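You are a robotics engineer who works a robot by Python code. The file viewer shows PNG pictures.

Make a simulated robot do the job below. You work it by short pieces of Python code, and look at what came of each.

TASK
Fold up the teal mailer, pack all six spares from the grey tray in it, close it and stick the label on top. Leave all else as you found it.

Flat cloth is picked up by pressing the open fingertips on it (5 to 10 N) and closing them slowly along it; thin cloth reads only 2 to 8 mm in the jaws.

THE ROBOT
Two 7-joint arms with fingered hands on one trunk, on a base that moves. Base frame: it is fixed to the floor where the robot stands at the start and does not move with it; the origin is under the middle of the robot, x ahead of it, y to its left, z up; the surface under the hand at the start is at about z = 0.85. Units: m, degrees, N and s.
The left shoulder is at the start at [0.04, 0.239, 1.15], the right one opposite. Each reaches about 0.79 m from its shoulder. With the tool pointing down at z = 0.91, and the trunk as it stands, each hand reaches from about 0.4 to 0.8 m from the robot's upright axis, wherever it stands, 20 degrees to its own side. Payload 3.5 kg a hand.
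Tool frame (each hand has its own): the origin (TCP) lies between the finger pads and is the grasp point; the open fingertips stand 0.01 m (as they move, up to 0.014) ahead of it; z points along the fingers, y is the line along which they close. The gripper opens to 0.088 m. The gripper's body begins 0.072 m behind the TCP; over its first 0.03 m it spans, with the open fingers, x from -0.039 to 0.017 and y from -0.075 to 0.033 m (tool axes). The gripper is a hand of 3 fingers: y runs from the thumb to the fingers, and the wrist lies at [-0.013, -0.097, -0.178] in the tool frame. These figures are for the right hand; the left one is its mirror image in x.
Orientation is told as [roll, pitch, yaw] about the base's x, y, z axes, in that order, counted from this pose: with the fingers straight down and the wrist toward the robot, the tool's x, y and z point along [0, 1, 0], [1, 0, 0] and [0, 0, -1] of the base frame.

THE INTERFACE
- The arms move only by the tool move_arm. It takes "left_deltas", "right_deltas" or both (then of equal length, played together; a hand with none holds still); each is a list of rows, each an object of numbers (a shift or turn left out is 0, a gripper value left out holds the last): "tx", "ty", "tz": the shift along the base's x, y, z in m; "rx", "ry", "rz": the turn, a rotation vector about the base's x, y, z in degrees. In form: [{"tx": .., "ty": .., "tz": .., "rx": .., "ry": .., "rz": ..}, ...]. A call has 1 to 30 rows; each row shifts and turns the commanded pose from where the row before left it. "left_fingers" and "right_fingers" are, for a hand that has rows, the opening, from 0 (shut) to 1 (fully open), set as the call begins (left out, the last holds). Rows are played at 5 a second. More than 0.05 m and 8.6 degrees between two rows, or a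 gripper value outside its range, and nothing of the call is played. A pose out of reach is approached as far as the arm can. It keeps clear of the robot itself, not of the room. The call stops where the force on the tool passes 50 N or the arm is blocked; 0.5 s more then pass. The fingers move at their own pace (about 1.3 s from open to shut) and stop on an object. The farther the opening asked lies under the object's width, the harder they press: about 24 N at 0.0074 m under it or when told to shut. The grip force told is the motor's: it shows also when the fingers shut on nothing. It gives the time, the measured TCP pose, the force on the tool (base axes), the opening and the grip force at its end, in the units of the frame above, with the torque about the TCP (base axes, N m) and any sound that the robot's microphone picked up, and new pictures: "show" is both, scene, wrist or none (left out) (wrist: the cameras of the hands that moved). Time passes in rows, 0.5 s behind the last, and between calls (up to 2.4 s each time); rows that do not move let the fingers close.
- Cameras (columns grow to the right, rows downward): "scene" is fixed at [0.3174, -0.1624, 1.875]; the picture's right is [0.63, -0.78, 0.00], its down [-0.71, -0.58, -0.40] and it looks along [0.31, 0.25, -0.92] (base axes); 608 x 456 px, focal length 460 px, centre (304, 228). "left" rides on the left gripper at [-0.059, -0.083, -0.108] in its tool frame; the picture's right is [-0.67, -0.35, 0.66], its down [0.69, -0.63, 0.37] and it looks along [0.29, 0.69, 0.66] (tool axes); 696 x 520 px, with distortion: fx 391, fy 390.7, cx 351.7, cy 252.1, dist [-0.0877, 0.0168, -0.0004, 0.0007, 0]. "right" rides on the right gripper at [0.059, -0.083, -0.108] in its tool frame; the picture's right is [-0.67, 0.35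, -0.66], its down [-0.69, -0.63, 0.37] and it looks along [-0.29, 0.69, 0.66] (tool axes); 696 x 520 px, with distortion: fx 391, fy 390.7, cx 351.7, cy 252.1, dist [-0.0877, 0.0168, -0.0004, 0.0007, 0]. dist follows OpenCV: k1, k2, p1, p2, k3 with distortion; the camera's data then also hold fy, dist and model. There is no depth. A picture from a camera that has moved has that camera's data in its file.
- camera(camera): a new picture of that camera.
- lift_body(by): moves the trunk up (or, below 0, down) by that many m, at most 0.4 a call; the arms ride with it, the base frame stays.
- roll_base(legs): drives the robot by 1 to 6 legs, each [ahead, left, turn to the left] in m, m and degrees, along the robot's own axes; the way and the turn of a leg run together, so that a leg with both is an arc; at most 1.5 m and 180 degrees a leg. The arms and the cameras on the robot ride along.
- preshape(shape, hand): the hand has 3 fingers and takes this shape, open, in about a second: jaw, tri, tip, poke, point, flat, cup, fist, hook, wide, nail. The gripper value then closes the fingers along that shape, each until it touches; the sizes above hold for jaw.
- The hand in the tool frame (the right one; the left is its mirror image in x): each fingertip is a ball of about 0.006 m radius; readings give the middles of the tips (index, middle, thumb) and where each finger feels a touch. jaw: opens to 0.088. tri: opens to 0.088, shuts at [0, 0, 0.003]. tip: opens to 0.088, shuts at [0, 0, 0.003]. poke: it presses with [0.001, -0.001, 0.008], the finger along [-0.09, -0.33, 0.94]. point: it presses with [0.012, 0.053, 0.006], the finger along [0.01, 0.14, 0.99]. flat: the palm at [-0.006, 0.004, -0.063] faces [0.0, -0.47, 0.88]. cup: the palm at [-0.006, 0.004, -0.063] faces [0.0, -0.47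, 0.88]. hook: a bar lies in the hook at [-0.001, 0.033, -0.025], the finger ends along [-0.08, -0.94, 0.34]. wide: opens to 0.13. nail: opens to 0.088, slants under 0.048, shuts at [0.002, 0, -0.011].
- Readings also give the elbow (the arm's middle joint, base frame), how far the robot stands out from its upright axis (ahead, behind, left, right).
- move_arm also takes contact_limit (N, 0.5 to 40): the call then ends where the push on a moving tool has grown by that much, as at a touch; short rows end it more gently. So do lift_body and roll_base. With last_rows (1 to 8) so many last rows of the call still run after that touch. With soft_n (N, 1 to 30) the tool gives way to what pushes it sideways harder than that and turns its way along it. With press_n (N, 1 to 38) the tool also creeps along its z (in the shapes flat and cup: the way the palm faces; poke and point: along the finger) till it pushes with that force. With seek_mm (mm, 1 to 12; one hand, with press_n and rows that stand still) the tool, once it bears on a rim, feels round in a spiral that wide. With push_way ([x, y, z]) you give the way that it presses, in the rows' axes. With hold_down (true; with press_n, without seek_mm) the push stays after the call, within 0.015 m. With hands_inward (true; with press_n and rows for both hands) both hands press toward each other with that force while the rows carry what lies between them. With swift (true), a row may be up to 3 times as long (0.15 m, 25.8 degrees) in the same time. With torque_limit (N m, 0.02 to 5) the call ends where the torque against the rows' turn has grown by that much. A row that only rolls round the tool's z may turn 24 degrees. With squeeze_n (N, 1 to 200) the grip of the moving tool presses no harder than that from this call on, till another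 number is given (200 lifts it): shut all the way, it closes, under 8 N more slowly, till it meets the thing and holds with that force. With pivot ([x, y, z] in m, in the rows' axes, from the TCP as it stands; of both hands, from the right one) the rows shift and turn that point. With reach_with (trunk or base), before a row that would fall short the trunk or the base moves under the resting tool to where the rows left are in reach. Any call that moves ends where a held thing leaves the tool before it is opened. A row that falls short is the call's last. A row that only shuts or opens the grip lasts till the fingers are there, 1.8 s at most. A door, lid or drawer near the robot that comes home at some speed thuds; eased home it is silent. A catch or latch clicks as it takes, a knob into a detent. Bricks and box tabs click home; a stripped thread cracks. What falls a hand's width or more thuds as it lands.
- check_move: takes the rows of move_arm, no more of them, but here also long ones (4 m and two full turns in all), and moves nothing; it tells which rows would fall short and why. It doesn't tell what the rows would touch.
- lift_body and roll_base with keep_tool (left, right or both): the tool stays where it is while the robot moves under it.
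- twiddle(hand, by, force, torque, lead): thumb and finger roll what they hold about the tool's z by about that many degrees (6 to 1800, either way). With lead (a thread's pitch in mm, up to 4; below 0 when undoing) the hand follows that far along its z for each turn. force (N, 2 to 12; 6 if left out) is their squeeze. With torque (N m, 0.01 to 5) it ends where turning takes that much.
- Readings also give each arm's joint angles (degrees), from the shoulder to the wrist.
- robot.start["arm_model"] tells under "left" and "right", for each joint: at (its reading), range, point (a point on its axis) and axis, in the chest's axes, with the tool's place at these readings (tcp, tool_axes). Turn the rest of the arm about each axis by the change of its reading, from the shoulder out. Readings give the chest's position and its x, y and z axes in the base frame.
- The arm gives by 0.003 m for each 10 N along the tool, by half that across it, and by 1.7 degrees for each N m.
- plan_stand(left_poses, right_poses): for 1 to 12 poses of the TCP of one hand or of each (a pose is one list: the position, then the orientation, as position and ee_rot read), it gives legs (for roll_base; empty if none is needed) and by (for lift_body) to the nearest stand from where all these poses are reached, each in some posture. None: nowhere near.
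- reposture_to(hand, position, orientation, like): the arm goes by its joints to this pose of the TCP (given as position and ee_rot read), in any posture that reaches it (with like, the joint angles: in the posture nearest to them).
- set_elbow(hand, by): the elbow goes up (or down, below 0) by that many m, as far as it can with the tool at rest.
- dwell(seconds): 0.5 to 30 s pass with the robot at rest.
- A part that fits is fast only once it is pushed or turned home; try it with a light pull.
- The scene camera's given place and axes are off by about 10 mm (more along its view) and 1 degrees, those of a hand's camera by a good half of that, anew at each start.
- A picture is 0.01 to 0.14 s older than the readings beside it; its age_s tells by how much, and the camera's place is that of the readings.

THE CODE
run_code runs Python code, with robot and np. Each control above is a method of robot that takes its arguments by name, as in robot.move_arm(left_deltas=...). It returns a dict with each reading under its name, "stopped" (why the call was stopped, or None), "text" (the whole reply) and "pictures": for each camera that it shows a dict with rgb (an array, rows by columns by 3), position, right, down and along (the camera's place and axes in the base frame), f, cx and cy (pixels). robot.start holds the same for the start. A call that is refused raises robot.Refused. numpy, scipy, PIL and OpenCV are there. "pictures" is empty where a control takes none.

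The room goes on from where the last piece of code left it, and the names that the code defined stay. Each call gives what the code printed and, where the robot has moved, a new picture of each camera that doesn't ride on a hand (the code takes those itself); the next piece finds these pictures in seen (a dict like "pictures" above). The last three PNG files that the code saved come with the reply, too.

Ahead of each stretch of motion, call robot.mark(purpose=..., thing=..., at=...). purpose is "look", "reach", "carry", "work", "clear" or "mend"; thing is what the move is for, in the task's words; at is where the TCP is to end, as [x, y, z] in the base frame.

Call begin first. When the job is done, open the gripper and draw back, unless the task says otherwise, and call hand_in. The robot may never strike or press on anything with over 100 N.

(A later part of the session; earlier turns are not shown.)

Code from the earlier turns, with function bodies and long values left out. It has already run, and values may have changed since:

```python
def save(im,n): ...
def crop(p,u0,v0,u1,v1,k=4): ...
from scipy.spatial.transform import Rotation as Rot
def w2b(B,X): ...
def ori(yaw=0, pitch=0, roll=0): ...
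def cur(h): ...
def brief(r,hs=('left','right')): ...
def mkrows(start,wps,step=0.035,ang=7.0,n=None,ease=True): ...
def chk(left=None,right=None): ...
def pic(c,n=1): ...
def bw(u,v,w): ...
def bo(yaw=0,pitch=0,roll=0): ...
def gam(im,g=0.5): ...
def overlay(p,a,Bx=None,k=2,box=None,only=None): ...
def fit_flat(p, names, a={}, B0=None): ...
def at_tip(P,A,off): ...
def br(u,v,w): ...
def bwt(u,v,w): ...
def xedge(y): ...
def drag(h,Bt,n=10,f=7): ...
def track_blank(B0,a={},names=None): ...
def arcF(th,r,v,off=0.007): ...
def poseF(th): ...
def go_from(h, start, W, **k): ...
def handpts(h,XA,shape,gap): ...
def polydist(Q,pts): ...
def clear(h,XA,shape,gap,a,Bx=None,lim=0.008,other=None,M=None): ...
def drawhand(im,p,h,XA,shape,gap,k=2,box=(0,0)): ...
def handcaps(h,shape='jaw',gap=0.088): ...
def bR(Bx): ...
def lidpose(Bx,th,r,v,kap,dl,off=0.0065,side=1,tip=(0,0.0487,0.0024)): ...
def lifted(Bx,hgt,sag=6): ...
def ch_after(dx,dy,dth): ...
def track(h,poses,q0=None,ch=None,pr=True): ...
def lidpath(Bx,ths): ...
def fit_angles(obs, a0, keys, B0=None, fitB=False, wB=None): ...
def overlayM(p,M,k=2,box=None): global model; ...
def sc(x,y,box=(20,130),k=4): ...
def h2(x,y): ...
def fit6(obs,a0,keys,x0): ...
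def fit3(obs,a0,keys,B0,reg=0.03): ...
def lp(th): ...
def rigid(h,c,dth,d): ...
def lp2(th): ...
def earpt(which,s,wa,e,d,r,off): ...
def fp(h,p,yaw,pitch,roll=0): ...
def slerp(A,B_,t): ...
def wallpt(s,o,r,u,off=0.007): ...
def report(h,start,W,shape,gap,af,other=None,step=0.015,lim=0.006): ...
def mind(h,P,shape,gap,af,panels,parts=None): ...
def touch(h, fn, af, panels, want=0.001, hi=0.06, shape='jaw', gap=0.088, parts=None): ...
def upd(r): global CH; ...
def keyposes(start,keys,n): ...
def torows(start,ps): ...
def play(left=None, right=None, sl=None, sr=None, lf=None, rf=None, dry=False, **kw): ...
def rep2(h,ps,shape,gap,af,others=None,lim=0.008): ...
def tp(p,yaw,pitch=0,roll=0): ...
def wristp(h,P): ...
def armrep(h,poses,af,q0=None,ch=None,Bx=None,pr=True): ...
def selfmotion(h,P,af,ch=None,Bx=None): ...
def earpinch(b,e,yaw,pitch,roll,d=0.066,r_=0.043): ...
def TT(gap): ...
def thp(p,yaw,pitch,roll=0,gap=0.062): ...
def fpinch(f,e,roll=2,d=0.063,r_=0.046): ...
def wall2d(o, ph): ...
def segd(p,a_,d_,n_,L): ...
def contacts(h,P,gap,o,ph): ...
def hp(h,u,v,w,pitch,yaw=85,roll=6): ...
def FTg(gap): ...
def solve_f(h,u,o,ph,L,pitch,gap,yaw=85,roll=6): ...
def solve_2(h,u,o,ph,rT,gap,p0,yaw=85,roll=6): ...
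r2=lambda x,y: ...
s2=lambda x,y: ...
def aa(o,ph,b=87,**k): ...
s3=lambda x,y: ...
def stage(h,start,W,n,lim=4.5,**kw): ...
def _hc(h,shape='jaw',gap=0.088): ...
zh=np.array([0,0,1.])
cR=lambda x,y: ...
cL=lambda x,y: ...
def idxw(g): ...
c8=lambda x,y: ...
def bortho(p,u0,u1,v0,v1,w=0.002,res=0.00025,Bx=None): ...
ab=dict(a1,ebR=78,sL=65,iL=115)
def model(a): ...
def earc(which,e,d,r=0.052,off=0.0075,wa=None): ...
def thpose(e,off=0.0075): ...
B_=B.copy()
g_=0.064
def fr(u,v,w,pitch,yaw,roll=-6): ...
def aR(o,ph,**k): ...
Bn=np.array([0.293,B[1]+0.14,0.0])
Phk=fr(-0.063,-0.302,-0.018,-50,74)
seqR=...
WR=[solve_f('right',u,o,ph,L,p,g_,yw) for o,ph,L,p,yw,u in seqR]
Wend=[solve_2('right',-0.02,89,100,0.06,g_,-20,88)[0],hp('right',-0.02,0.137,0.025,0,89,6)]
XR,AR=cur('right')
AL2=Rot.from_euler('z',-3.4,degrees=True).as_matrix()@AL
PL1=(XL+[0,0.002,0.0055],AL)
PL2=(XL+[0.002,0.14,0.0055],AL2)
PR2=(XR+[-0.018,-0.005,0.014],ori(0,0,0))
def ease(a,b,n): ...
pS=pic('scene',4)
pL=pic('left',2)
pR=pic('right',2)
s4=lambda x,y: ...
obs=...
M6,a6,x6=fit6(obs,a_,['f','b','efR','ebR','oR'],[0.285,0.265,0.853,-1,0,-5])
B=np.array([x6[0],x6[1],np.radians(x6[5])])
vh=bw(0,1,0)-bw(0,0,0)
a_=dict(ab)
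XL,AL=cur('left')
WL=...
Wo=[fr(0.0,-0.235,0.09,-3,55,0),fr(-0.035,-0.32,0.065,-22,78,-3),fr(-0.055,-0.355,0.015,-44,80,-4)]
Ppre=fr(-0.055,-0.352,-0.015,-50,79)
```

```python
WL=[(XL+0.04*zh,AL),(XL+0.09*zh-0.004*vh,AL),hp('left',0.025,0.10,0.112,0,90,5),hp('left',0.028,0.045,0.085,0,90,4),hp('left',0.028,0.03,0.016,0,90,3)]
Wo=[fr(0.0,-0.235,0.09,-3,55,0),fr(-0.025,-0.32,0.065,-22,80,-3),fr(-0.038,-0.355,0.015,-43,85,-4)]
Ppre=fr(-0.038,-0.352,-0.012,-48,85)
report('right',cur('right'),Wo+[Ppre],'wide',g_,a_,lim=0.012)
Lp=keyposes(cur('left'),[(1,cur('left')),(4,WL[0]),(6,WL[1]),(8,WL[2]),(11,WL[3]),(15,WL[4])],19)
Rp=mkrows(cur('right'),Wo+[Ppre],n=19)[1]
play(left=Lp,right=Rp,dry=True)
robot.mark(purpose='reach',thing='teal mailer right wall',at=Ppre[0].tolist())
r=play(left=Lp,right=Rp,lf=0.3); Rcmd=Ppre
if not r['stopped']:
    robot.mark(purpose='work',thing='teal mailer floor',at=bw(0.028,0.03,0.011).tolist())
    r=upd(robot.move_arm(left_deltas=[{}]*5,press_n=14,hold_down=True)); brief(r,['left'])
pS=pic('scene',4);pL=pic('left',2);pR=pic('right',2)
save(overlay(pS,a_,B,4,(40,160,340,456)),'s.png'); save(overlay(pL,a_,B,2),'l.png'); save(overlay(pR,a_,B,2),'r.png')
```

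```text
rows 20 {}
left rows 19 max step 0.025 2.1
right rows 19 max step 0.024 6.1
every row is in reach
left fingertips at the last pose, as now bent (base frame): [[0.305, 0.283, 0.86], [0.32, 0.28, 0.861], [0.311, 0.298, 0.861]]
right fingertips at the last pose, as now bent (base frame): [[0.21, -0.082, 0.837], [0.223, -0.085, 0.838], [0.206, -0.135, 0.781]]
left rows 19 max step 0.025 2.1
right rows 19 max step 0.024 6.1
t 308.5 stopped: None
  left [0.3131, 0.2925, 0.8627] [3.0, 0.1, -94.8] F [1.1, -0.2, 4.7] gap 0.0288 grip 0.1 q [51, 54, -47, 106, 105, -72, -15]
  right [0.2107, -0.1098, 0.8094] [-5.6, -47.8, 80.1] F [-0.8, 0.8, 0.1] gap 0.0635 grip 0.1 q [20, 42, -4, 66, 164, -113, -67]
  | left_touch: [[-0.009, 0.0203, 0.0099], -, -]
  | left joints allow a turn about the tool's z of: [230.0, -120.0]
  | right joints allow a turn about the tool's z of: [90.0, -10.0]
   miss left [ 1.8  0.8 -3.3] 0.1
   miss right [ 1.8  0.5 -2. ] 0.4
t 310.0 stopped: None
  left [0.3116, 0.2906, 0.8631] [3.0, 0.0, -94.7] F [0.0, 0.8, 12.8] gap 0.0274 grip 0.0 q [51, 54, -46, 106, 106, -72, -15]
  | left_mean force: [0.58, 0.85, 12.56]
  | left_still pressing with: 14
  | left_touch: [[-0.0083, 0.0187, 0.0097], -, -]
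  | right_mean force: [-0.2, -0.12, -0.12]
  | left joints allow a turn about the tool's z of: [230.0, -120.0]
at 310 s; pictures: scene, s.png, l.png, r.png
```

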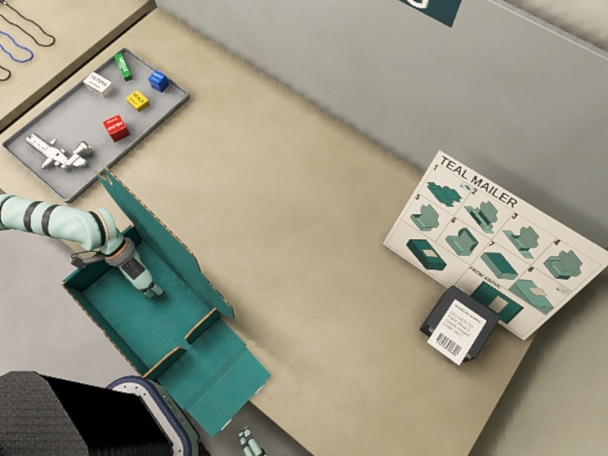

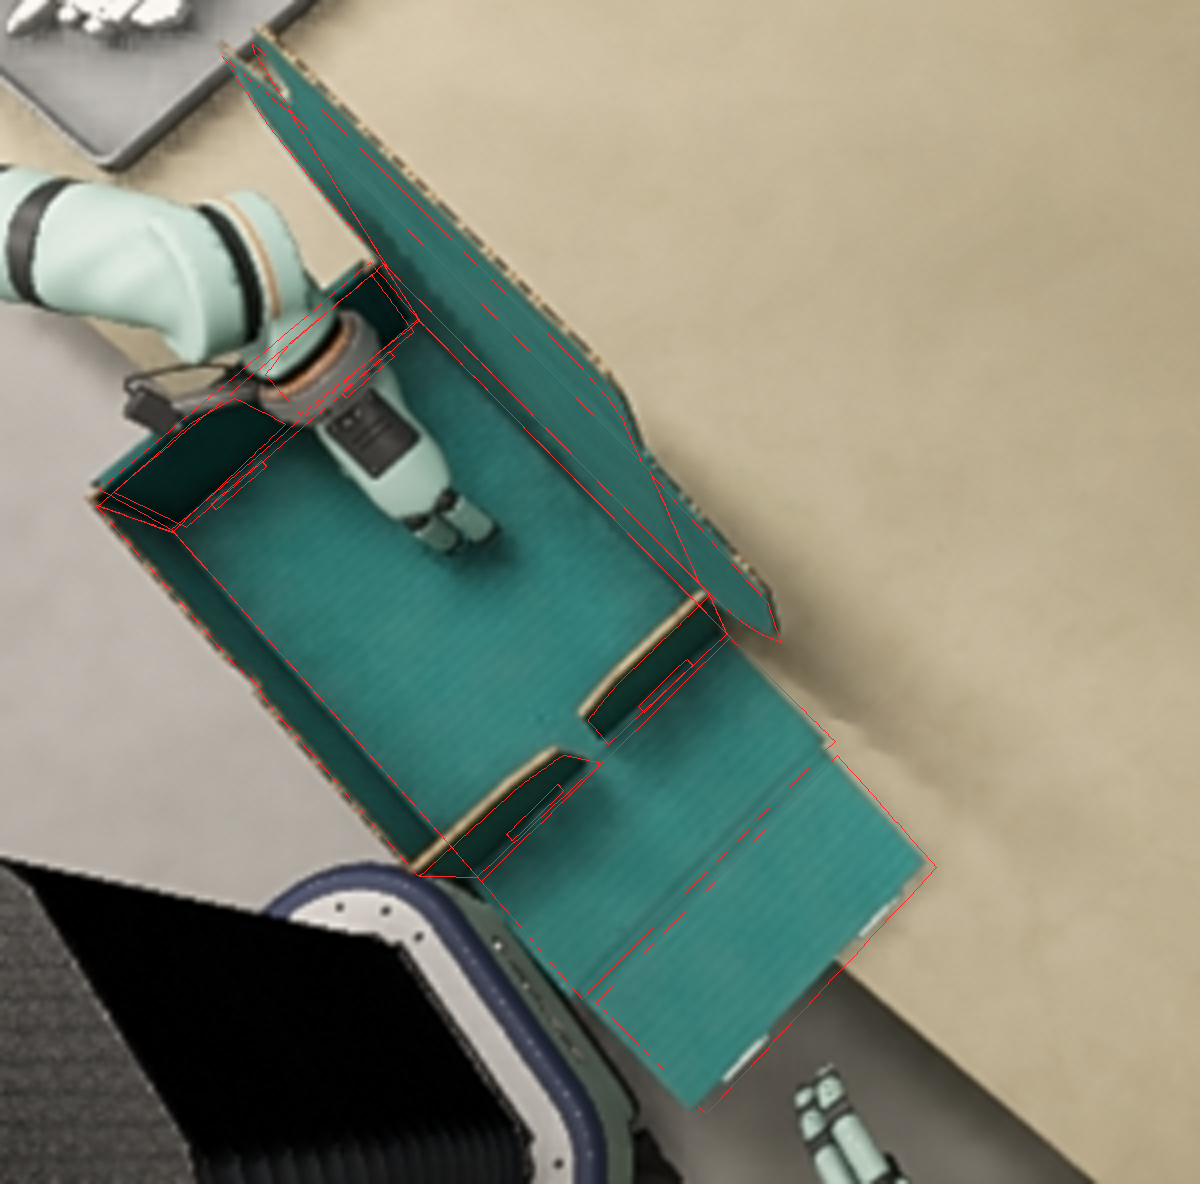

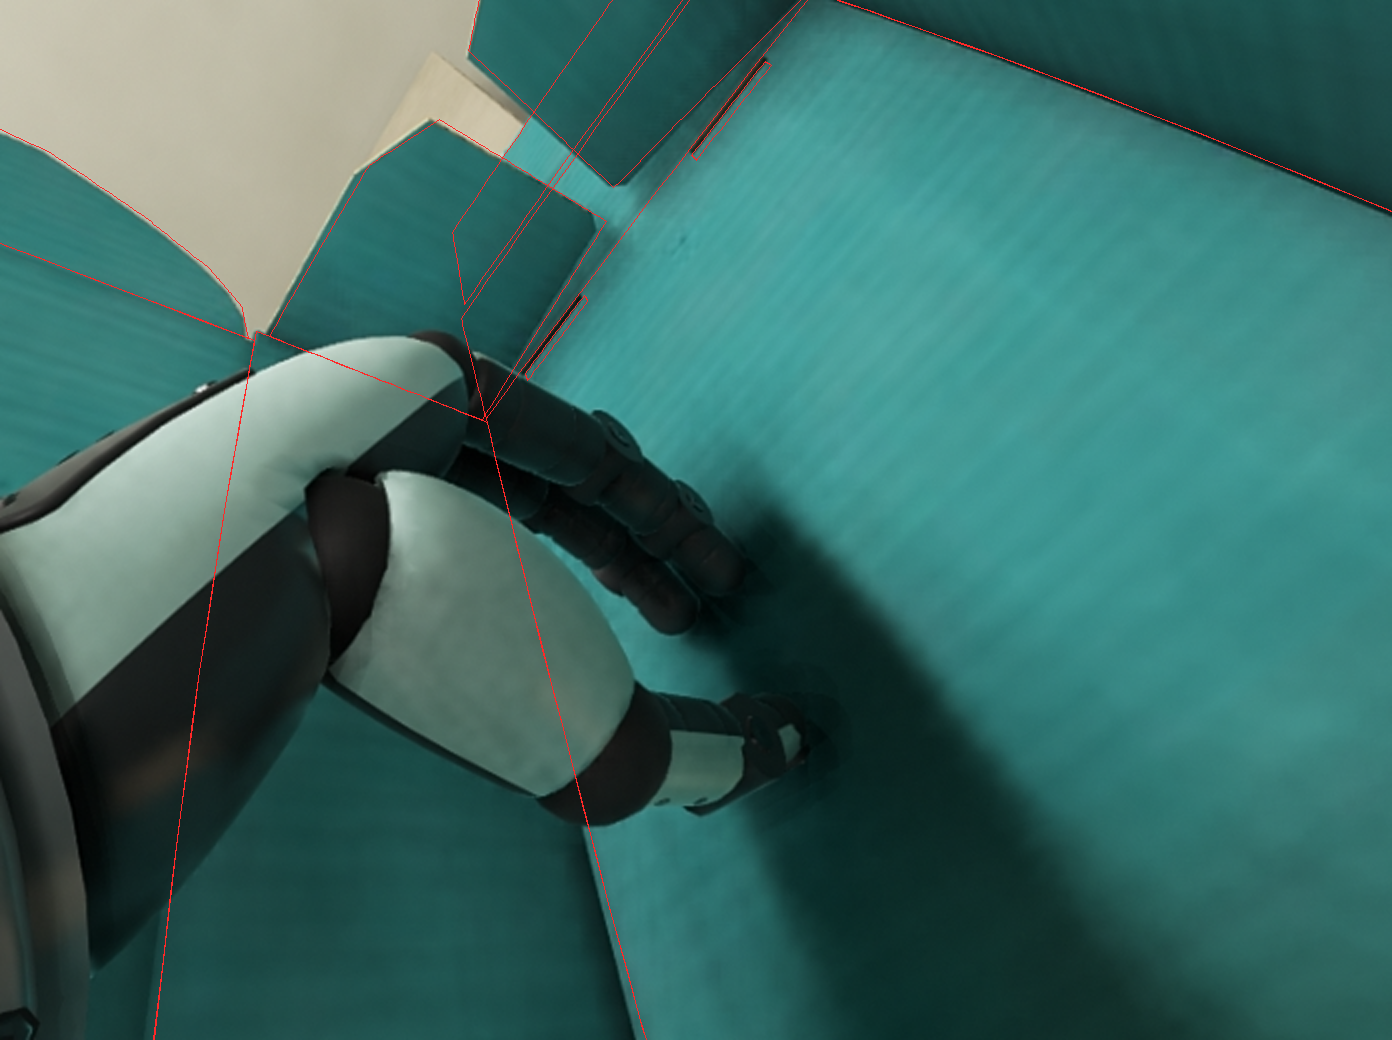

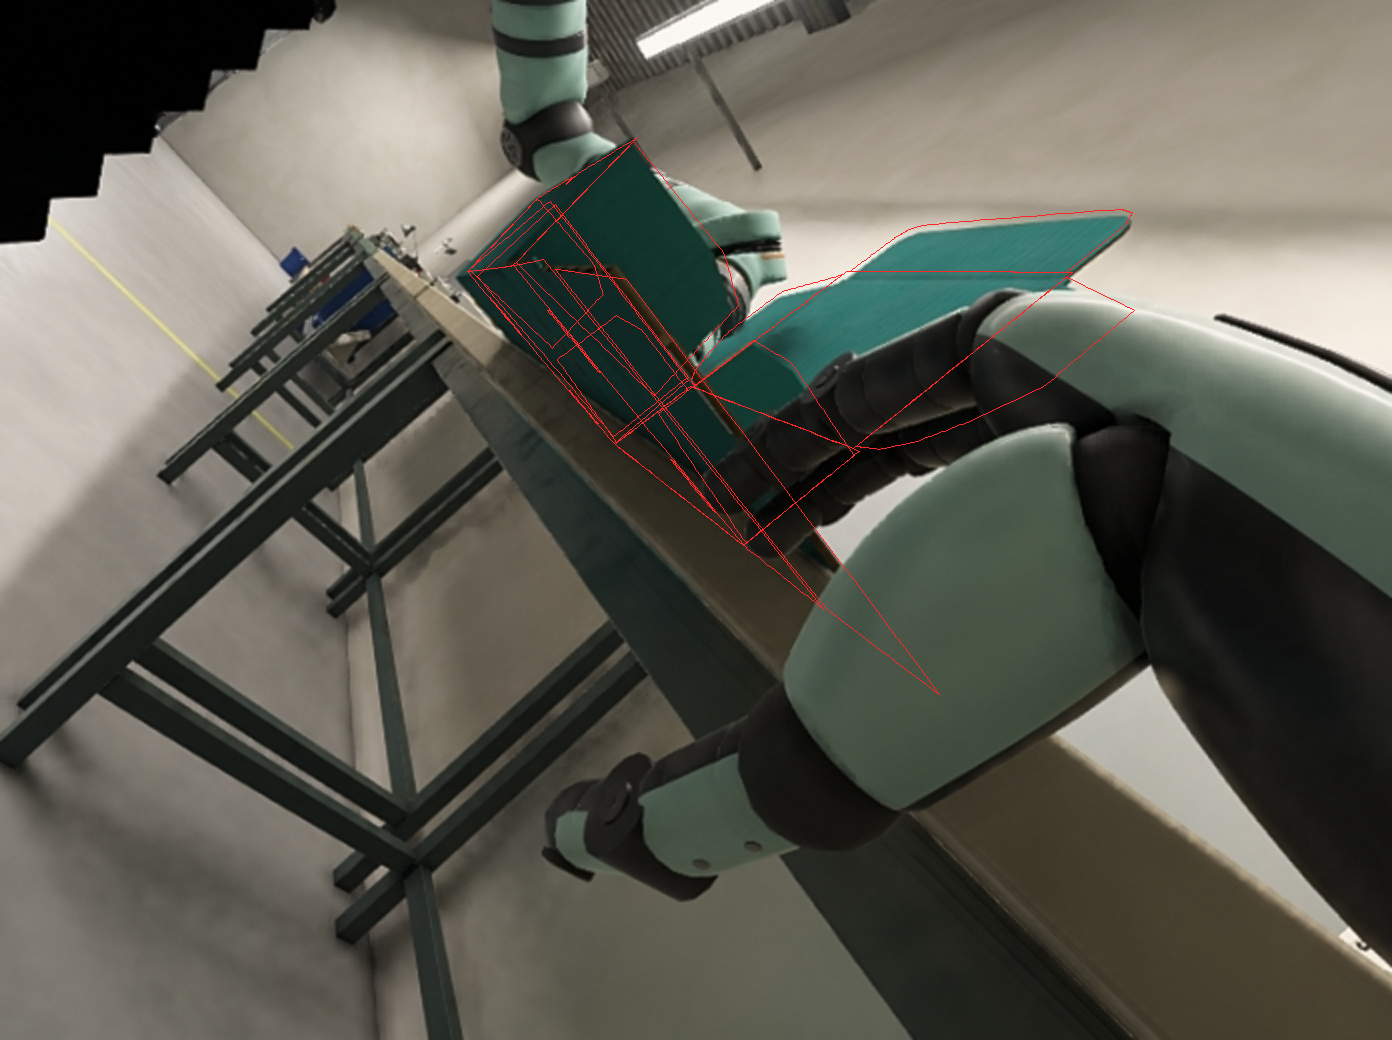

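```python
B=B+np.r_[0.003*vh[:2],0]; ab.update(f=84,b=85.2,efR=88,ebR=90); a_=dict(ab)
Phk=fr(-0.027,-0.312,-0.019,-48,86)
seqR=[(0,0,.070,-48,86,-.026),(15,0,.066,-48,86,-.025),(32,0,.060,-48,87,-.023),(50,0,.055,-46,88,-.020),(66,0,.052,-42,89,-.015),(82,3,.052,-38,90,-.010),(88,12,.052,-38,90,-.006),(88,35,.052,-36,90,-.003),(87,55,.053,-34,90,0),(86,72,.055,-32,90,0)]
WR=[solve_f('right',u,o,ph,L,p,g_,yw) for o,ph,L,p,yw,u in seqR]
oth=('left',cur('left'),'jaw',0.027)
print(clear('right',Phk,'wide',g_,aR(0,0),lim=0.02))
for (o,ph,*_),P in zip(seqR,WR): print(o,ph,w2b(B,P[0]).round(3),clear('right',P,'wide',g_,aR(o,ph),lim=0.015,other=oth))
p0=-30
for o,ph,rT in [(87,88,.066),(89,102,.06),(89,116,.058),(89,130,.052)]:
    P,p0=solve_2('right',0.0,o,ph,rT,g_,p0,90); WR.append(P); print(o,ph,round(p0),w2b(B,P[0]).round(3),clear('right',P,'wide',g_,aR(o,ph),other=oth))
print('left hand vs the rolling wall',[clear('left',cur('left'),'jaw',0.027,aR(90,ph),lim=0.04).get('idx/iR') for ph in (60,90,120)])
armrep('right',[Phk]+WR,aR(80,20)); chk(right=[Phk]+WR)
```

```text
{'idx/iR': 5, 'itip/iR': 6, 'mtip/iR': 1, 'mid/iR': -3}
0 0 [-0.028 -0.33   0.784] {'idx/iR': 13, 'mid/iR': 1}
15 0 [-0.027 -0.33   0.834] {'idx/iR': 11, 'mid/iR': 2, 'mtip/iR': 15}
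32 0 [-0.025 -0.31   0.885] {'idx/iR': 10, 'itip/iR': 15, 'mtip/iR': 8, 'mid/iR': 1}
50 0 [-0.021 -0.277  0.928] {'idx/iR': 10, 'itip/iR': 10, 'mtip/iR': 4, 'mid/iR': 1}
66 0 [-0.016 -0.241  0.954] {'idx/iR': 8, 'itip/iR': 5, 'mtip/iR': 1, 'mid/iR': 0}
82 3 [-0.01  -0.198  0.972] {'idx/iR': 7, 'itip/iR': 2, 'mtip/iR': 2, 'mid/iR': 1}
88 12 [-0.006 -0.174  0.974] {'idx/iR': 9, 'itip/iR': 1, 'mtip/iR': 1, 'mid/iR': 3}
88 35 [-0.003 -0.153  0.97 ] {'idx/iR': 12, 'itip/iR': 1, 'mtip/iR': 2, 'mid/iR': 8}
87 55 [-0.    -0.139  0.961] {'idx/iR': 13, 'itip/iR': 1, 'mtip/iR': 2, 'mid/iR': 11}
86 72 [-0.    -0.129  0.951] {'thm/oR': 14, 'ttip/oR': 7, 'itip/iR': 1, 'mid/iR': 13, 'mtip/iR': 2, 'idx/iR': 13, 'ttip/iR': 13}
87 88 -29 [-0.    -0.12   0.937] {'thm/oR': 4, 'ttip/oR': 1, 'itip/iR': 1, 'mtip/iR': 2}
89 102 -20 [-0.    -0.115  0.926] {'thm/efR': 8, 'ttip/efR': 6, 'ttip/ebR': 8, 'thm/oR': 2, 'ttip/oR': 1, 'itip/iR': 1, 'mtip/iR': 2}
89 116 -8 [-0.    -0.116  0.917] {'thm/efR': 6, 'ttip/efR': 8, 'thm/oR': 1, 'ttip/oR': 3, 'thm/iR': 7, 'itip/iR': 1, 'mtip/iR': 2}
89 130 -1 [-0.    -0.121  0.906] {'thm/oR': 3, 'ttip/oR': 7, 'thm/iR': 6, 'itip/iR': 1, 'mtip/iR': 2}
left hand vs the rolling wall [None, None, None]
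   [ 0.224 -0.068  0.804] [  21   32    3   68  153 -114  -62] err 0.0 mar 11 elb [-0.08 -0.16  0.9 ] oR 313 table 41
   [ 0.226 -0.06   0.784] [  22   28    5   65  150 -117  -63] err 0.0 mar 14 elb [-0.07 -0.15  0.89] oR 302 table 39
   [ 0.227 -0.059  0.834] [  20   29    8   76  150 -116  -53] err 0.0 mar 14 elb [-0.08 -0.15  0.89] oR 302 table 44
   [ 0.231 -0.04   0.885] [  21   29    9   86  149 -113  -45] err 0.0 mar 15 elb [-0.07 -0.15  0.9 ] oR 288 table 66
   [ 0.237 -0.007  0.928] [  23   28    7   95  144 -108  -37] err 0.0 mar 20 elb [-0.06 -0.15  0.9 ] dR 257 table 102
   [0.245 0.029 0.954] [  27   28    4  101  138 -104  -31] err 0.0 mar 26 elb [-0.04 -0.15  0.9 ] dR 217 table 133
   [0.254 0.07  0.972] [  32   26   -1  104  130 -101  -25] err 0.0 mar 34 elb [-0.02 -0.14  0.91] dR 173 table 150
   [0.26  0.095 0.974] [ 33  24  -3 105 126 -99 -25] err 0.0 mar 38 elb [-0.01 -0.12  0.91] dR 151 table 147
   [0.265 0.115 0.97 ] [ 35  22  -6 105 122 -98 -23] err 0.0 mar 39 elb [ 0.   -0.12  0.91] dR 131 table 145
   [0.269 0.129 0.961] [ 36  21  -8 105 118 -97 -23] err 0.0 mar 39 elb [ 0.01 -0.11  0.91] dR 117 table 141
   [0.27  0.138 0.951] [ 36  20 -10 104 116 -97 -23] err 0.0 mar 40 elb [ 0.01 -0.1   0.91] dR 107 table 138
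   [0.271 0.147 0.937] [ 36  20 -13 104 112 -96 -23] err 0.0 mar 40 elb [ 0.01 -0.1   0.91] dR 98 table 134
   [0.271 0.152 0.926] [ 40  22 -18 105 107 -98 -16] err 0.0 mar 39 elb [ 0.03 -0.11  0.92] iR 85 table 143
   [0.271 0.152 0.917] [  46   25  -25  105  103 -102   -9] err 0.0 mar 39 elb [ 0.05 -0.11  0.94] iR 66 table 154
   [0.271 0.147 0.906] [  49   26  -30  105  102 -104   -5] err 0.0 mar 39 elb [ 0.06 -0.12  0.96] iR 55 table 157
every row is in reach
right fingertips at the last pose, as now bent (base frame): [[0.269, 0.184, 0.905], [0.282, 0.183, 0.906], [0.267, 0.107, 0.905]]
at 310 s; pictures: scene
```

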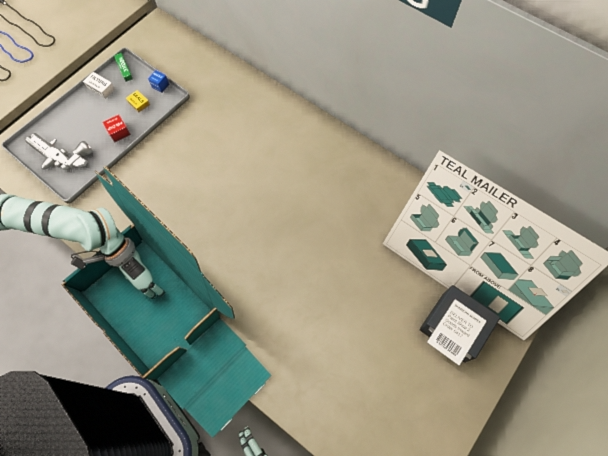

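```python
robot.mark(purpose='work',thing='teal mailer right wall',at=WR[5][0].tolist())
ps=keyposes(Rcmd,[(3,WR[0]),(6,WR[1]),(9,WR[2])],9)
r=play(right=ps,sr=Rcmd); Rcmd=WR[2]; print(r['left_force'])
p1=pic('scene',1); save(overlay(p1,aR(32,0),B,3,(40,160,340,456)),'s0.png')
if not r['stopped'] and 0.3<np.linalg.norm(r['right_force'])<3.5:
    r=play(right=keyposes(Rcmd,[(3,WR[3]),(6,WR[4]),(9,WR[5])],9),sr=Rcmd); Rcmd=WR[5]; print(r['left_force'])
pS=pic('scene',4);pL=pic('left',2);pR=pic('right',2)
save(overlay(pS,aR(82,3),B,4,(40,160,340,456)),'s.png'); save(overlay(pL,aR(82,3),B,2),'l.png')
```

```text
right rows 9 max step 0.02 0.3
t 312.3 stopped: None
  right [0.2298, -0.04, 0.8855] [-5.8, -47.8, 82.0] F [0.2, -1.2, -0.9] gap 0.0624 grip 0.0 q [20, 39, -2, 87, 154, -100, -55]
  | left_still pressing with: 14
  | left_touch: [[-0.0074, 0.0196, 0.0099], -, [-0.0029, -0.0215, 0.0102]]
  | right_touch: [-, [-0.0086, 0.0545, -0.0205], -]
  | right joints allow a turn about the tool's z of: [80.0, -20.0]
   miss right [-0.9 -0.1  0.6] 0.3
[1.0, 1.4, 12.8]
right rows 9 max step 0.018 1.4
t 314.8 stopped: None
  right [0.255, 0.0706, 0.9704] [-6.0, -37.8, 85.2] F [-1.0, -0.5, 0.3] gap 0.0641 grip 0.1 q [33, 39, -11, 105, 134, -85, -35]
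  | left_still pressing with: 14
  | left_touch: [[-0.0076, 0.0201, 0.0107], -, -]
  | right_touch: [[0.0081, 0.0398, 0.0084], [-0.006, 0.045, 0.0062], -]
  | right joints allow a turn about the tool's z of: [140.0, -70.0]
   miss right [ 0.6  0.2 -1.5] 0.2
[0.8, 3.1, 13.9]
at 315 s; pictures: scene, s0.png, s.png, l.png
```

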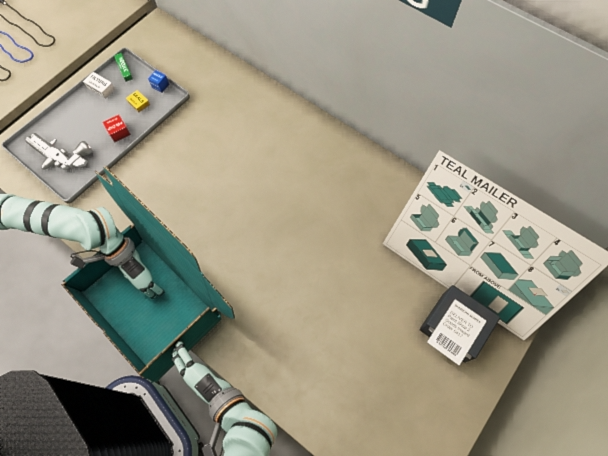

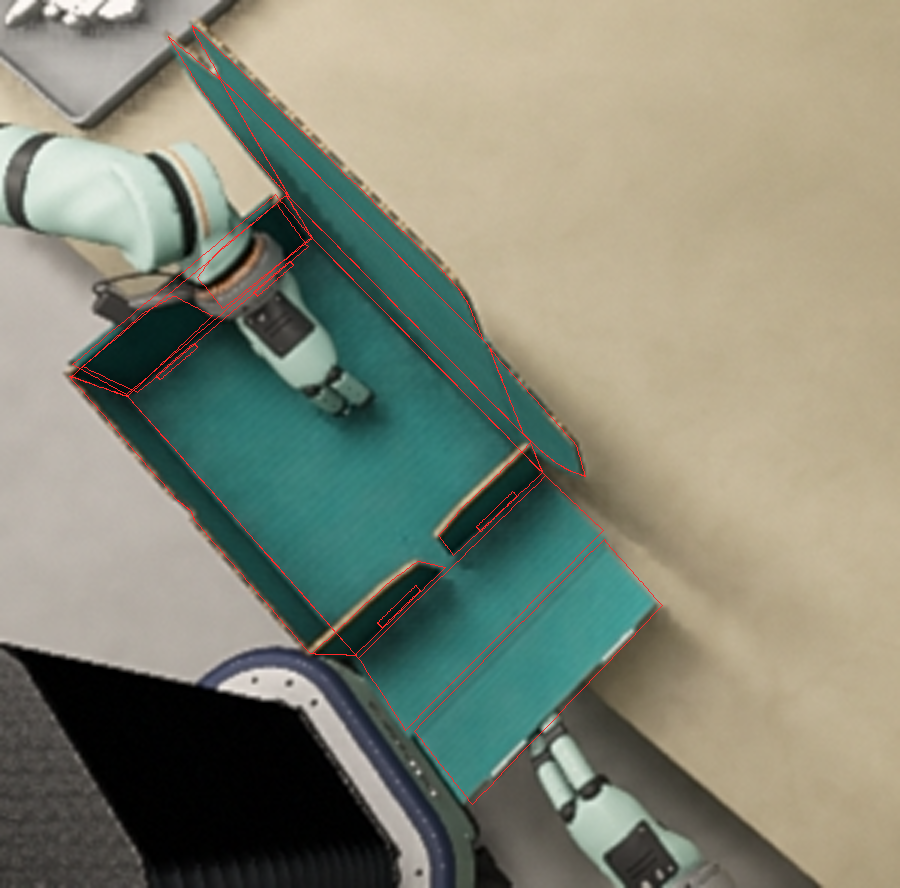

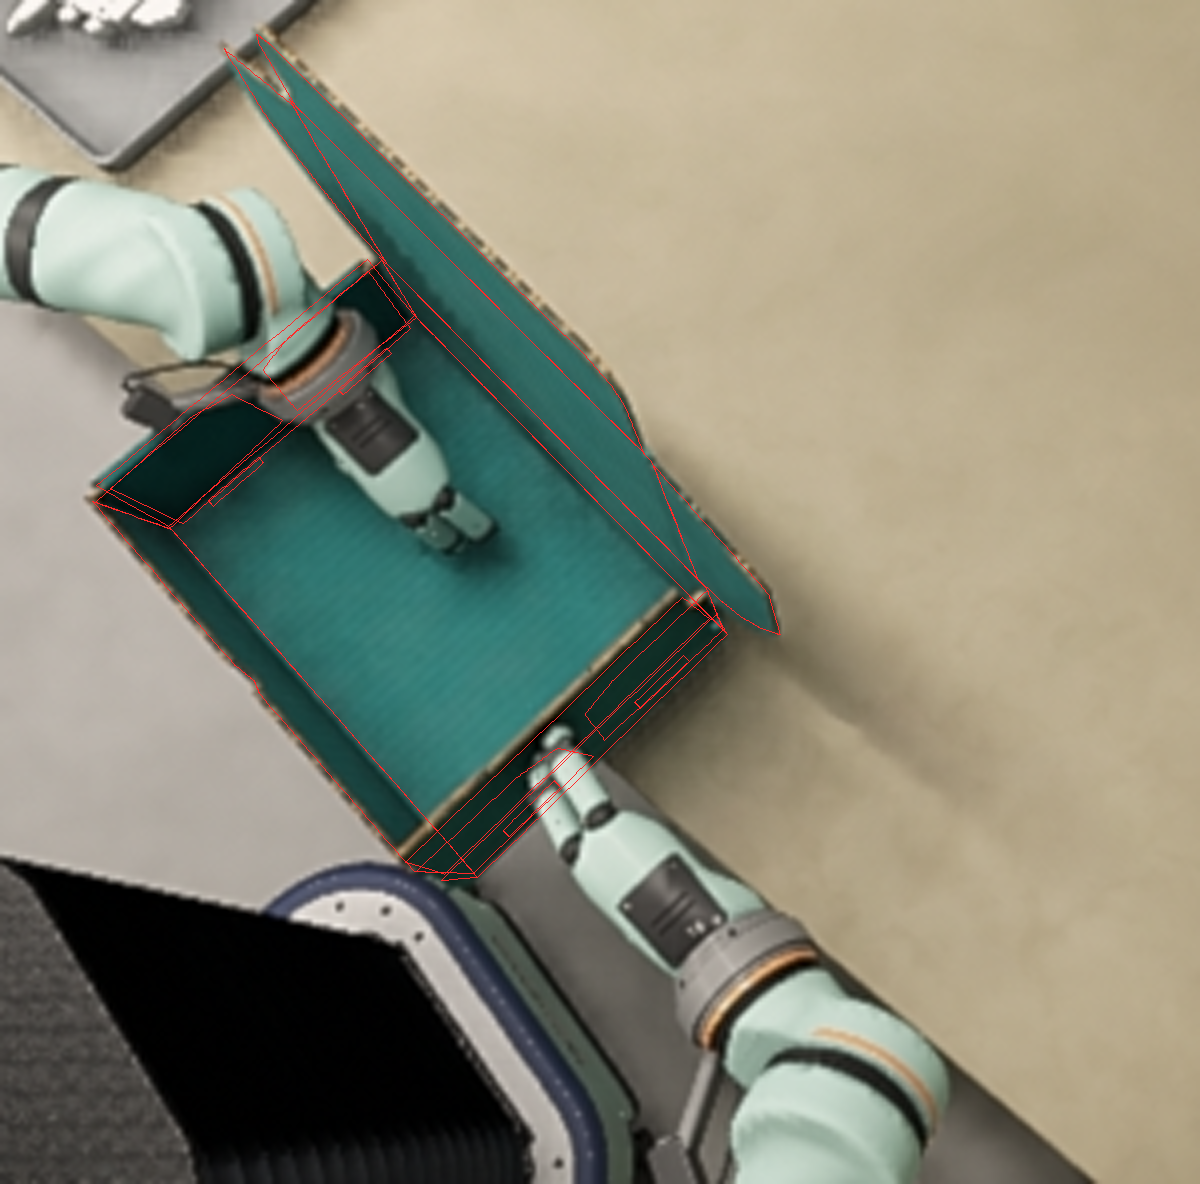

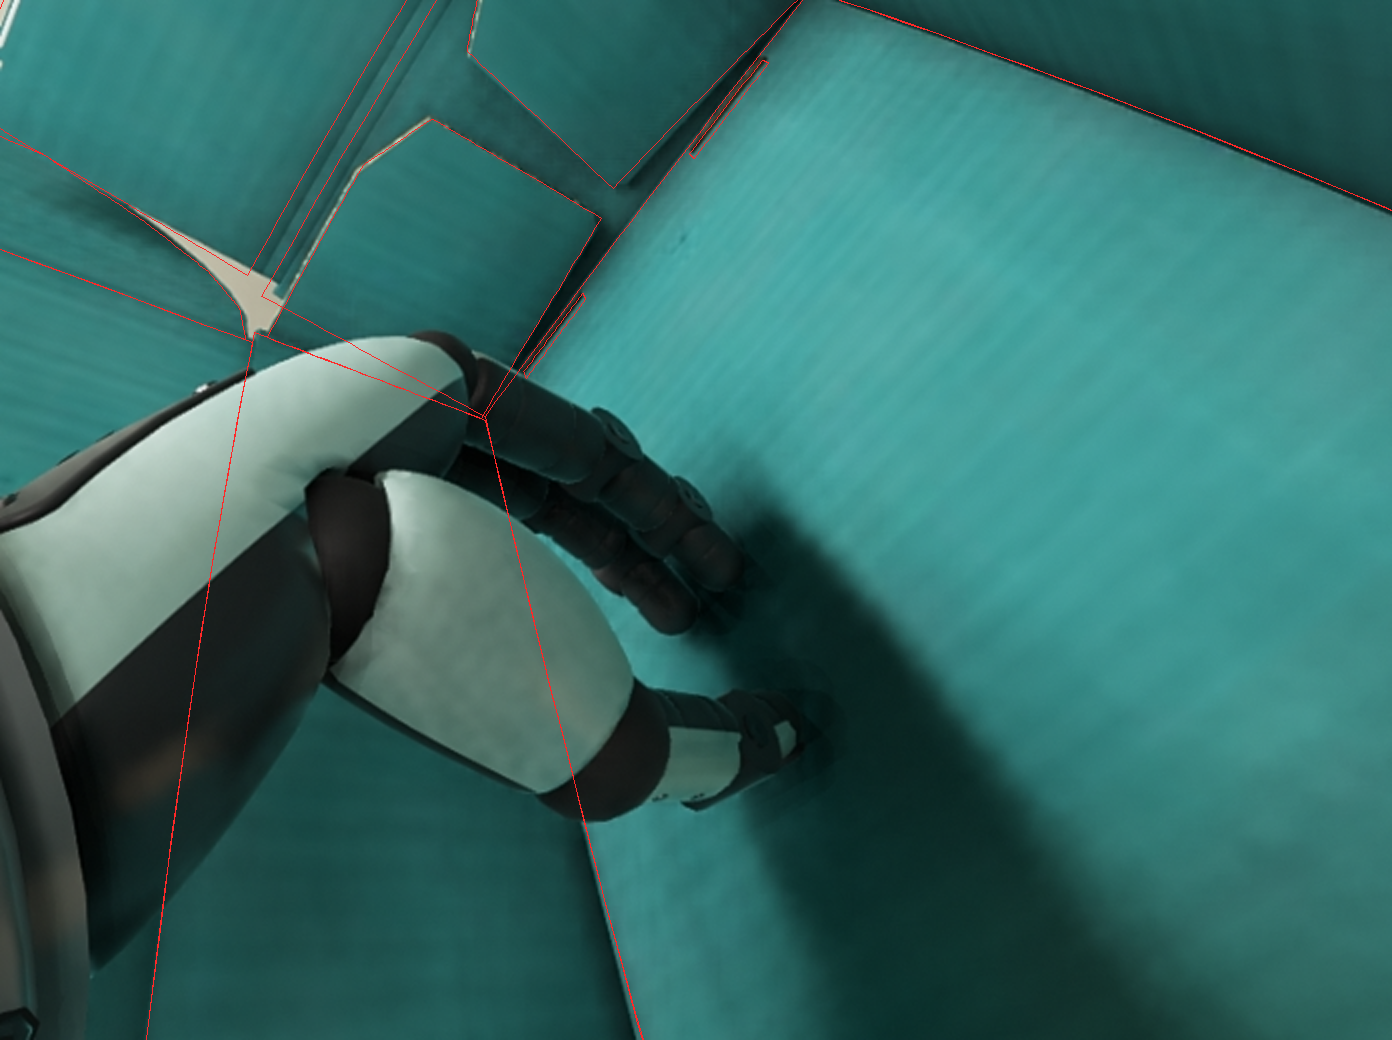

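```python
robot.mark(purpose='work',thing='teal mailer right wall',at=WR[13][0].tolist())
r=play(right=keyposes(Rcmd,[(2,WR[6]),(4,WR[7]),(6,WR[8]),(8,WR[9]),(10,WR[10])],10),sr=Rcmd); Rcmd=WR[10]; print(r['left_force'],r['right_fingertips'])
pS=pic('scene',2); save(overlay(pS,aR(87,88),B,4,(90,240,290,440)),'s0.png')
if not r['stopped'] and np.linalg.norm(r['right_force'])<5.5:
    r=play(right=keyposes(Rcmd,[(2,WR[11]),(4.5,WR[12]),(7,WR[13])],7),sr=Rcmd); Rcmd=WR[13]; print(r['left_force'],r['right_fingertips'])
pS=pic('scene',4);pL=pic('left',2);pR=pic('right',2)
save(overlay(pR,aR(89,130),B,2),'r.png'); save(overlay(pL,aR(89,130),B,2),'l.png')
```

```text
right rows 10 max step 0.013 1.6
t 317.2 stopped: None
  right [0.2718, 0.1473, 0.9374] [-5.9, -29.2, 85.2] F [-0.3, -0.3, 2.3] gap 0.0642 grip 0.1 q [40, 32, -23, 105, 115, -80, -28]
  | left_still pressing with: 14
  | left_touch: [[-0.0079, 0.02, 0.0103], -, [-0.003, -0.0213, 0.0098]]
  | right_touch: [[0.0059, 0.0357, 0.0077], [-0.005, 0.0386, 0.0095], -]
  | right joints allow a turn about the tool's z of: [130.0, -220.0]
   miss right [0.9 0.1 0.3] 0.3
[0.7, 1.9, 12.5] [[0.0048, 0.0379, 0.0029], [-0.0089, 0.0378, 0.0028], [0.0002, -0.0391, 0.0025]]
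right rows 7 max step 0.006 4.7
t 319.1 stopped: None
  right [0.2722, 0.1483, 0.9069] [-5.8, -1.3, 85.2] F [1.1, 0.5, 3.2] gap 0.0643 grip 0.1 q [54, 35, -39, 106, 103, -91, -7]
  | left_still pressing with: 14
  | left_touch: [[-0.0085, 0.0208, 0.0107], -, [-0.0033, -0.0227, 0.0098]]
  | right_touch: [[0.0052, 0.0359, 0.0067], [-0.0076, 0.0381, 0.0092], -]
  | right joints allow a turn about the tool's z of: [130.0, -230.0]
   miss right [1.3 1.6 0.9] 0.2
[1.8, 2.2, 14.7] [[0.0047, 0.0403, 0.0022], [-0.0089, 0.0378, 0.0028], [0.0002, -0.0391, 0.0025]]
at 319 s; pictures: scene, s0.png, r.png, l.png
```

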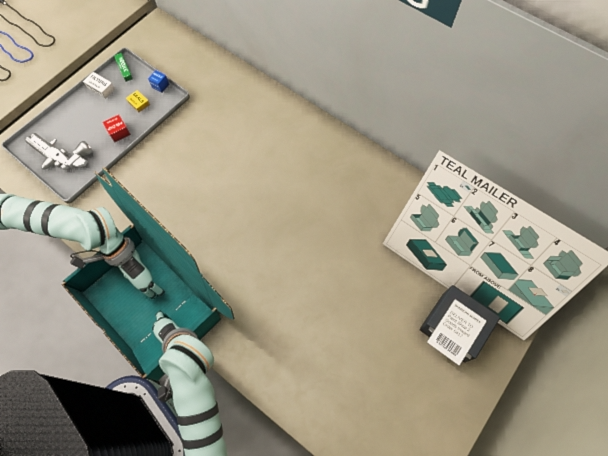

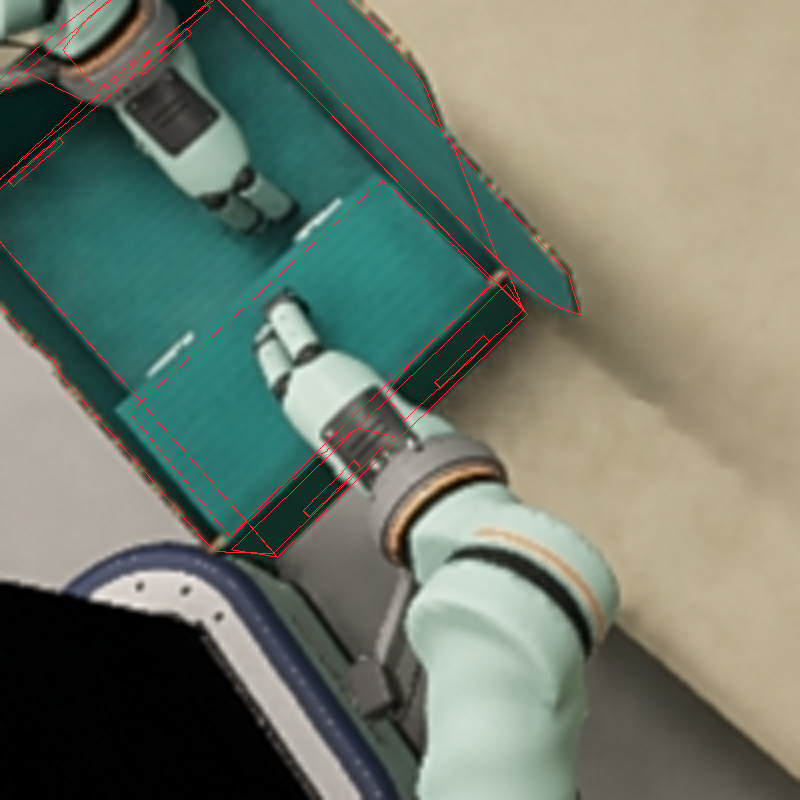

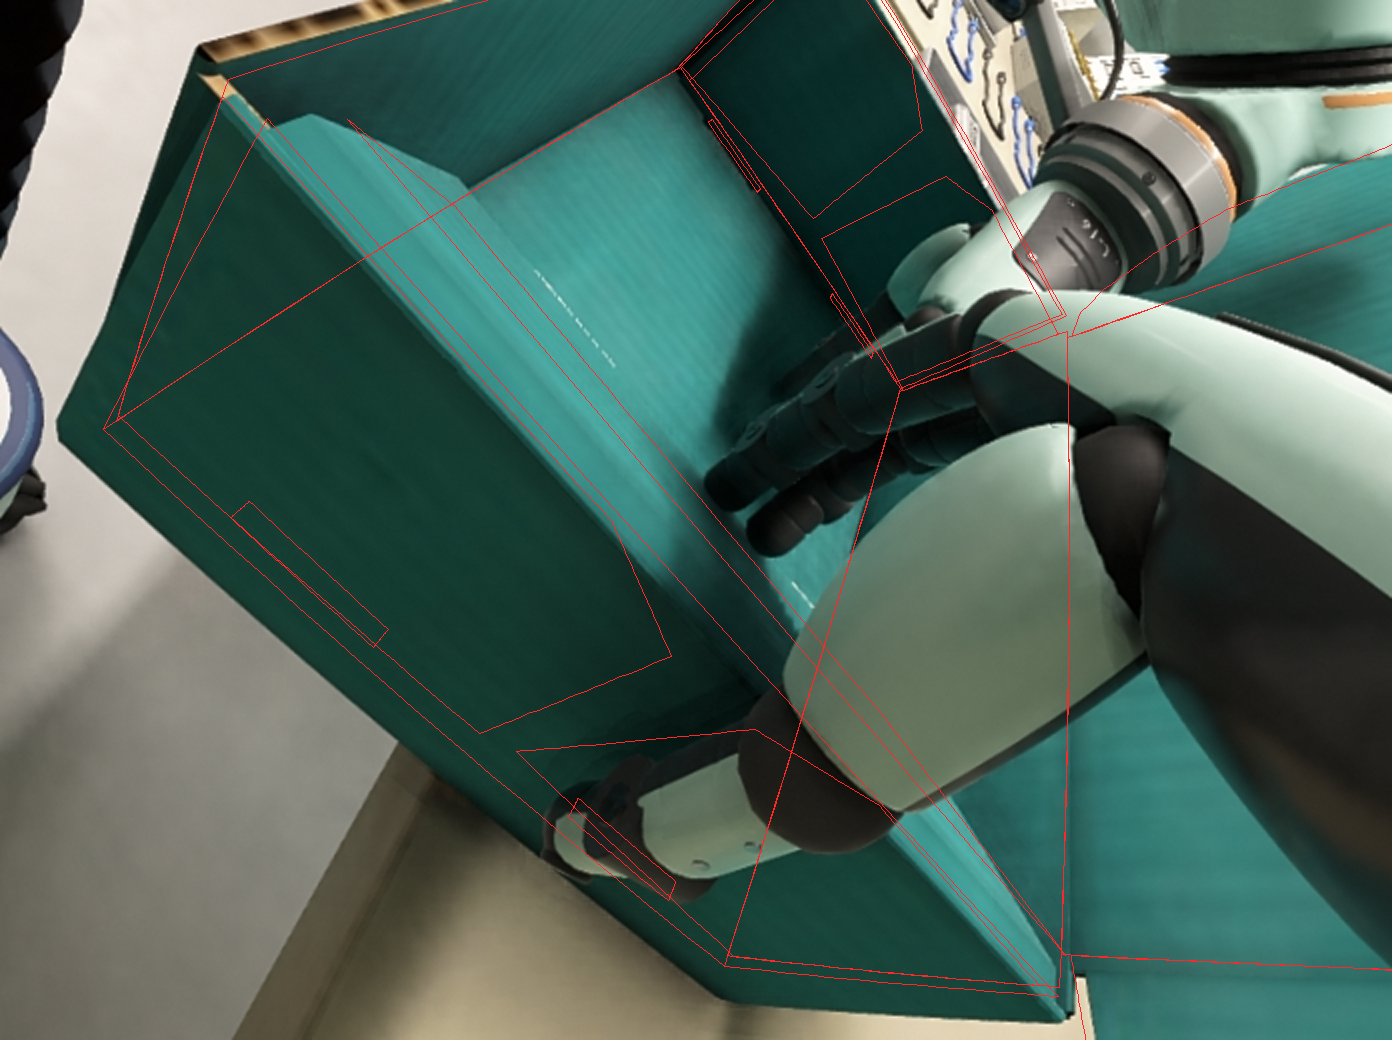

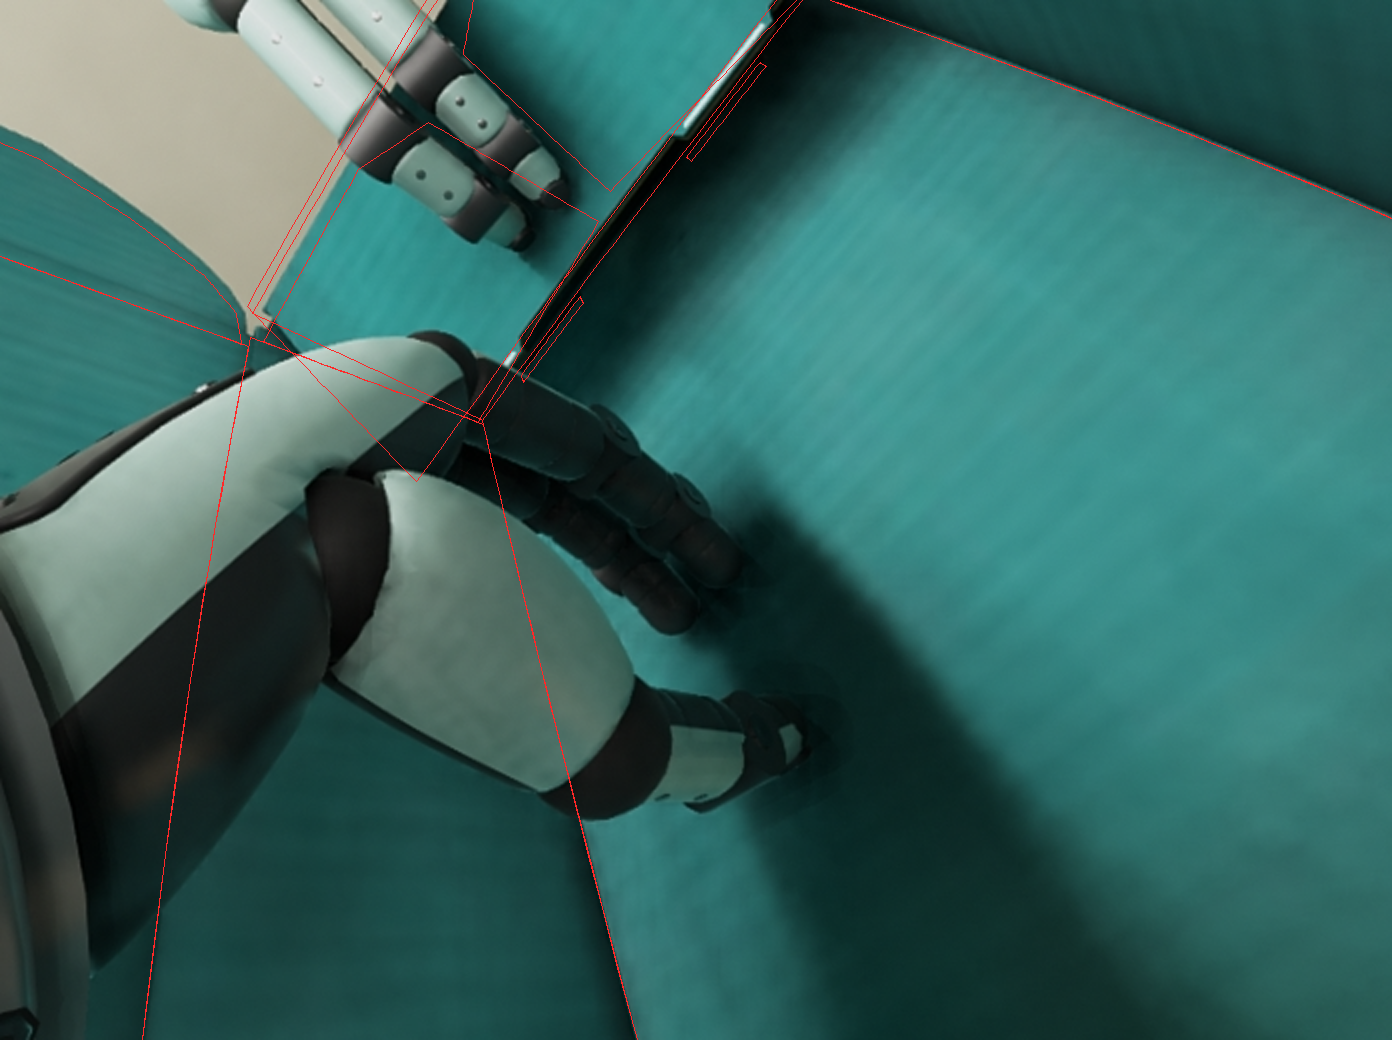

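```python
P1=hp('right',0.006,0.130,0.042,0,90,6); P2=hp('right',0.010,0.1365,0.030,0,90,6); P3=hp('right',0.010,0.1385,0.025,0,90,6)
robot.mark(purpose='work',thing='teal mailer right wall',at=P3[0].tolist())
r=play(right=keyposes(Rcmd,[(4,P1),(8,P2)],8),sr=Rcmd,rf=0.23,squeeze_n=200); Rcmd=P2; print(r['left_force'],r['right_fingertips'])
pL=pic('left',1); save(overlay(pL,aR(89,165),B,2),'l0.png')
if not r['stopped'] and np.linalg.norm(r['right_force'])<9:
    r=play(right=keyposes(Rcmd,[(3,P3)],9),sr=Rcmd,rf=0.0); Rcmd=P3; print(r['left_force'],r['right_fingertips'])
pS=pic('scene',4);pL=pic('left',2);pR=pic('right',2)
save(overlay(pR,aR(90,180),B,2),'r.png'); save(gam(crop(pL,100,0,460,260,4),0.7),'l.png')
```

```text
right rows 8 max step 0.004 0.3
t 321.9 stopped: None
  right [0.2822, 0.1285, 0.8801] [-6.1, 0.1, 84.9] F [-2.0, -1.6, 0.9] gap 0.0285 grip 3.8 q [52, 35, -39, 102, 102, -90, -12]
  | left_still pressing with: 14
  | left_touch: [[-0.0084, 0.0197, 0.0099], -, [-0.0031, -0.0235, 0.0103]]
  | right_touch: [[0.0052, 0.0163, 0.0037], [-0.0095, 0.0164, 0.0042], [0.0016, -0.0092, 0.0016]]
  | right joints allow a turn about the tool's z of: [130.0, -230.0]
   miss right [ 2.5 -1.8  0.1] 0.4
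[1.5, 1.4, 14.0] [[0.0051, 0.0214, 0.0028], [-0.0093, 0.0204, 0.0029], [0.0014, -0.0138, 0.0008]]
right rows 9 max step 0.002 0.0
t 324.2 stopped: None
  right [0.2804, 0.1261, 0.8781] [-6.3, -0.1, 85.1] F [-2.3, -4.3, 8.7] gap 0.0224 grip 23.7 q [51, 35, -39, 102, 101, -90, -13]
  | left_mean force: [1.52, 1.34, 14.02]
  | left_still pressing with: 14
  | left_touch: [[-0.0076, 0.0189, 0.0096], -, [-0.004, -0.022, 0.0104]]
  | right_mean force: [-1.29, -3.61, 10.26]
  | right_touch: [[0.0052, 0.0135, 0.0038], [-0.0096, 0.0136, 0.0031], [0.0, -0.0064, 0.0]]
  | right joints allow a turn about the tool's z of: [130.0, -230.0]
   miss right [ 0.8 -2.2  3.1] 0.3
[1.6, 2.3, 15.2] [[0.0048, 0.0171, 0.0024], [-0.0086, 0.018, 0.002], [-0.0002, -0.0103, 0.0004]]
at 325 s; pictures: scene, l0.png, r.png, l.png
```

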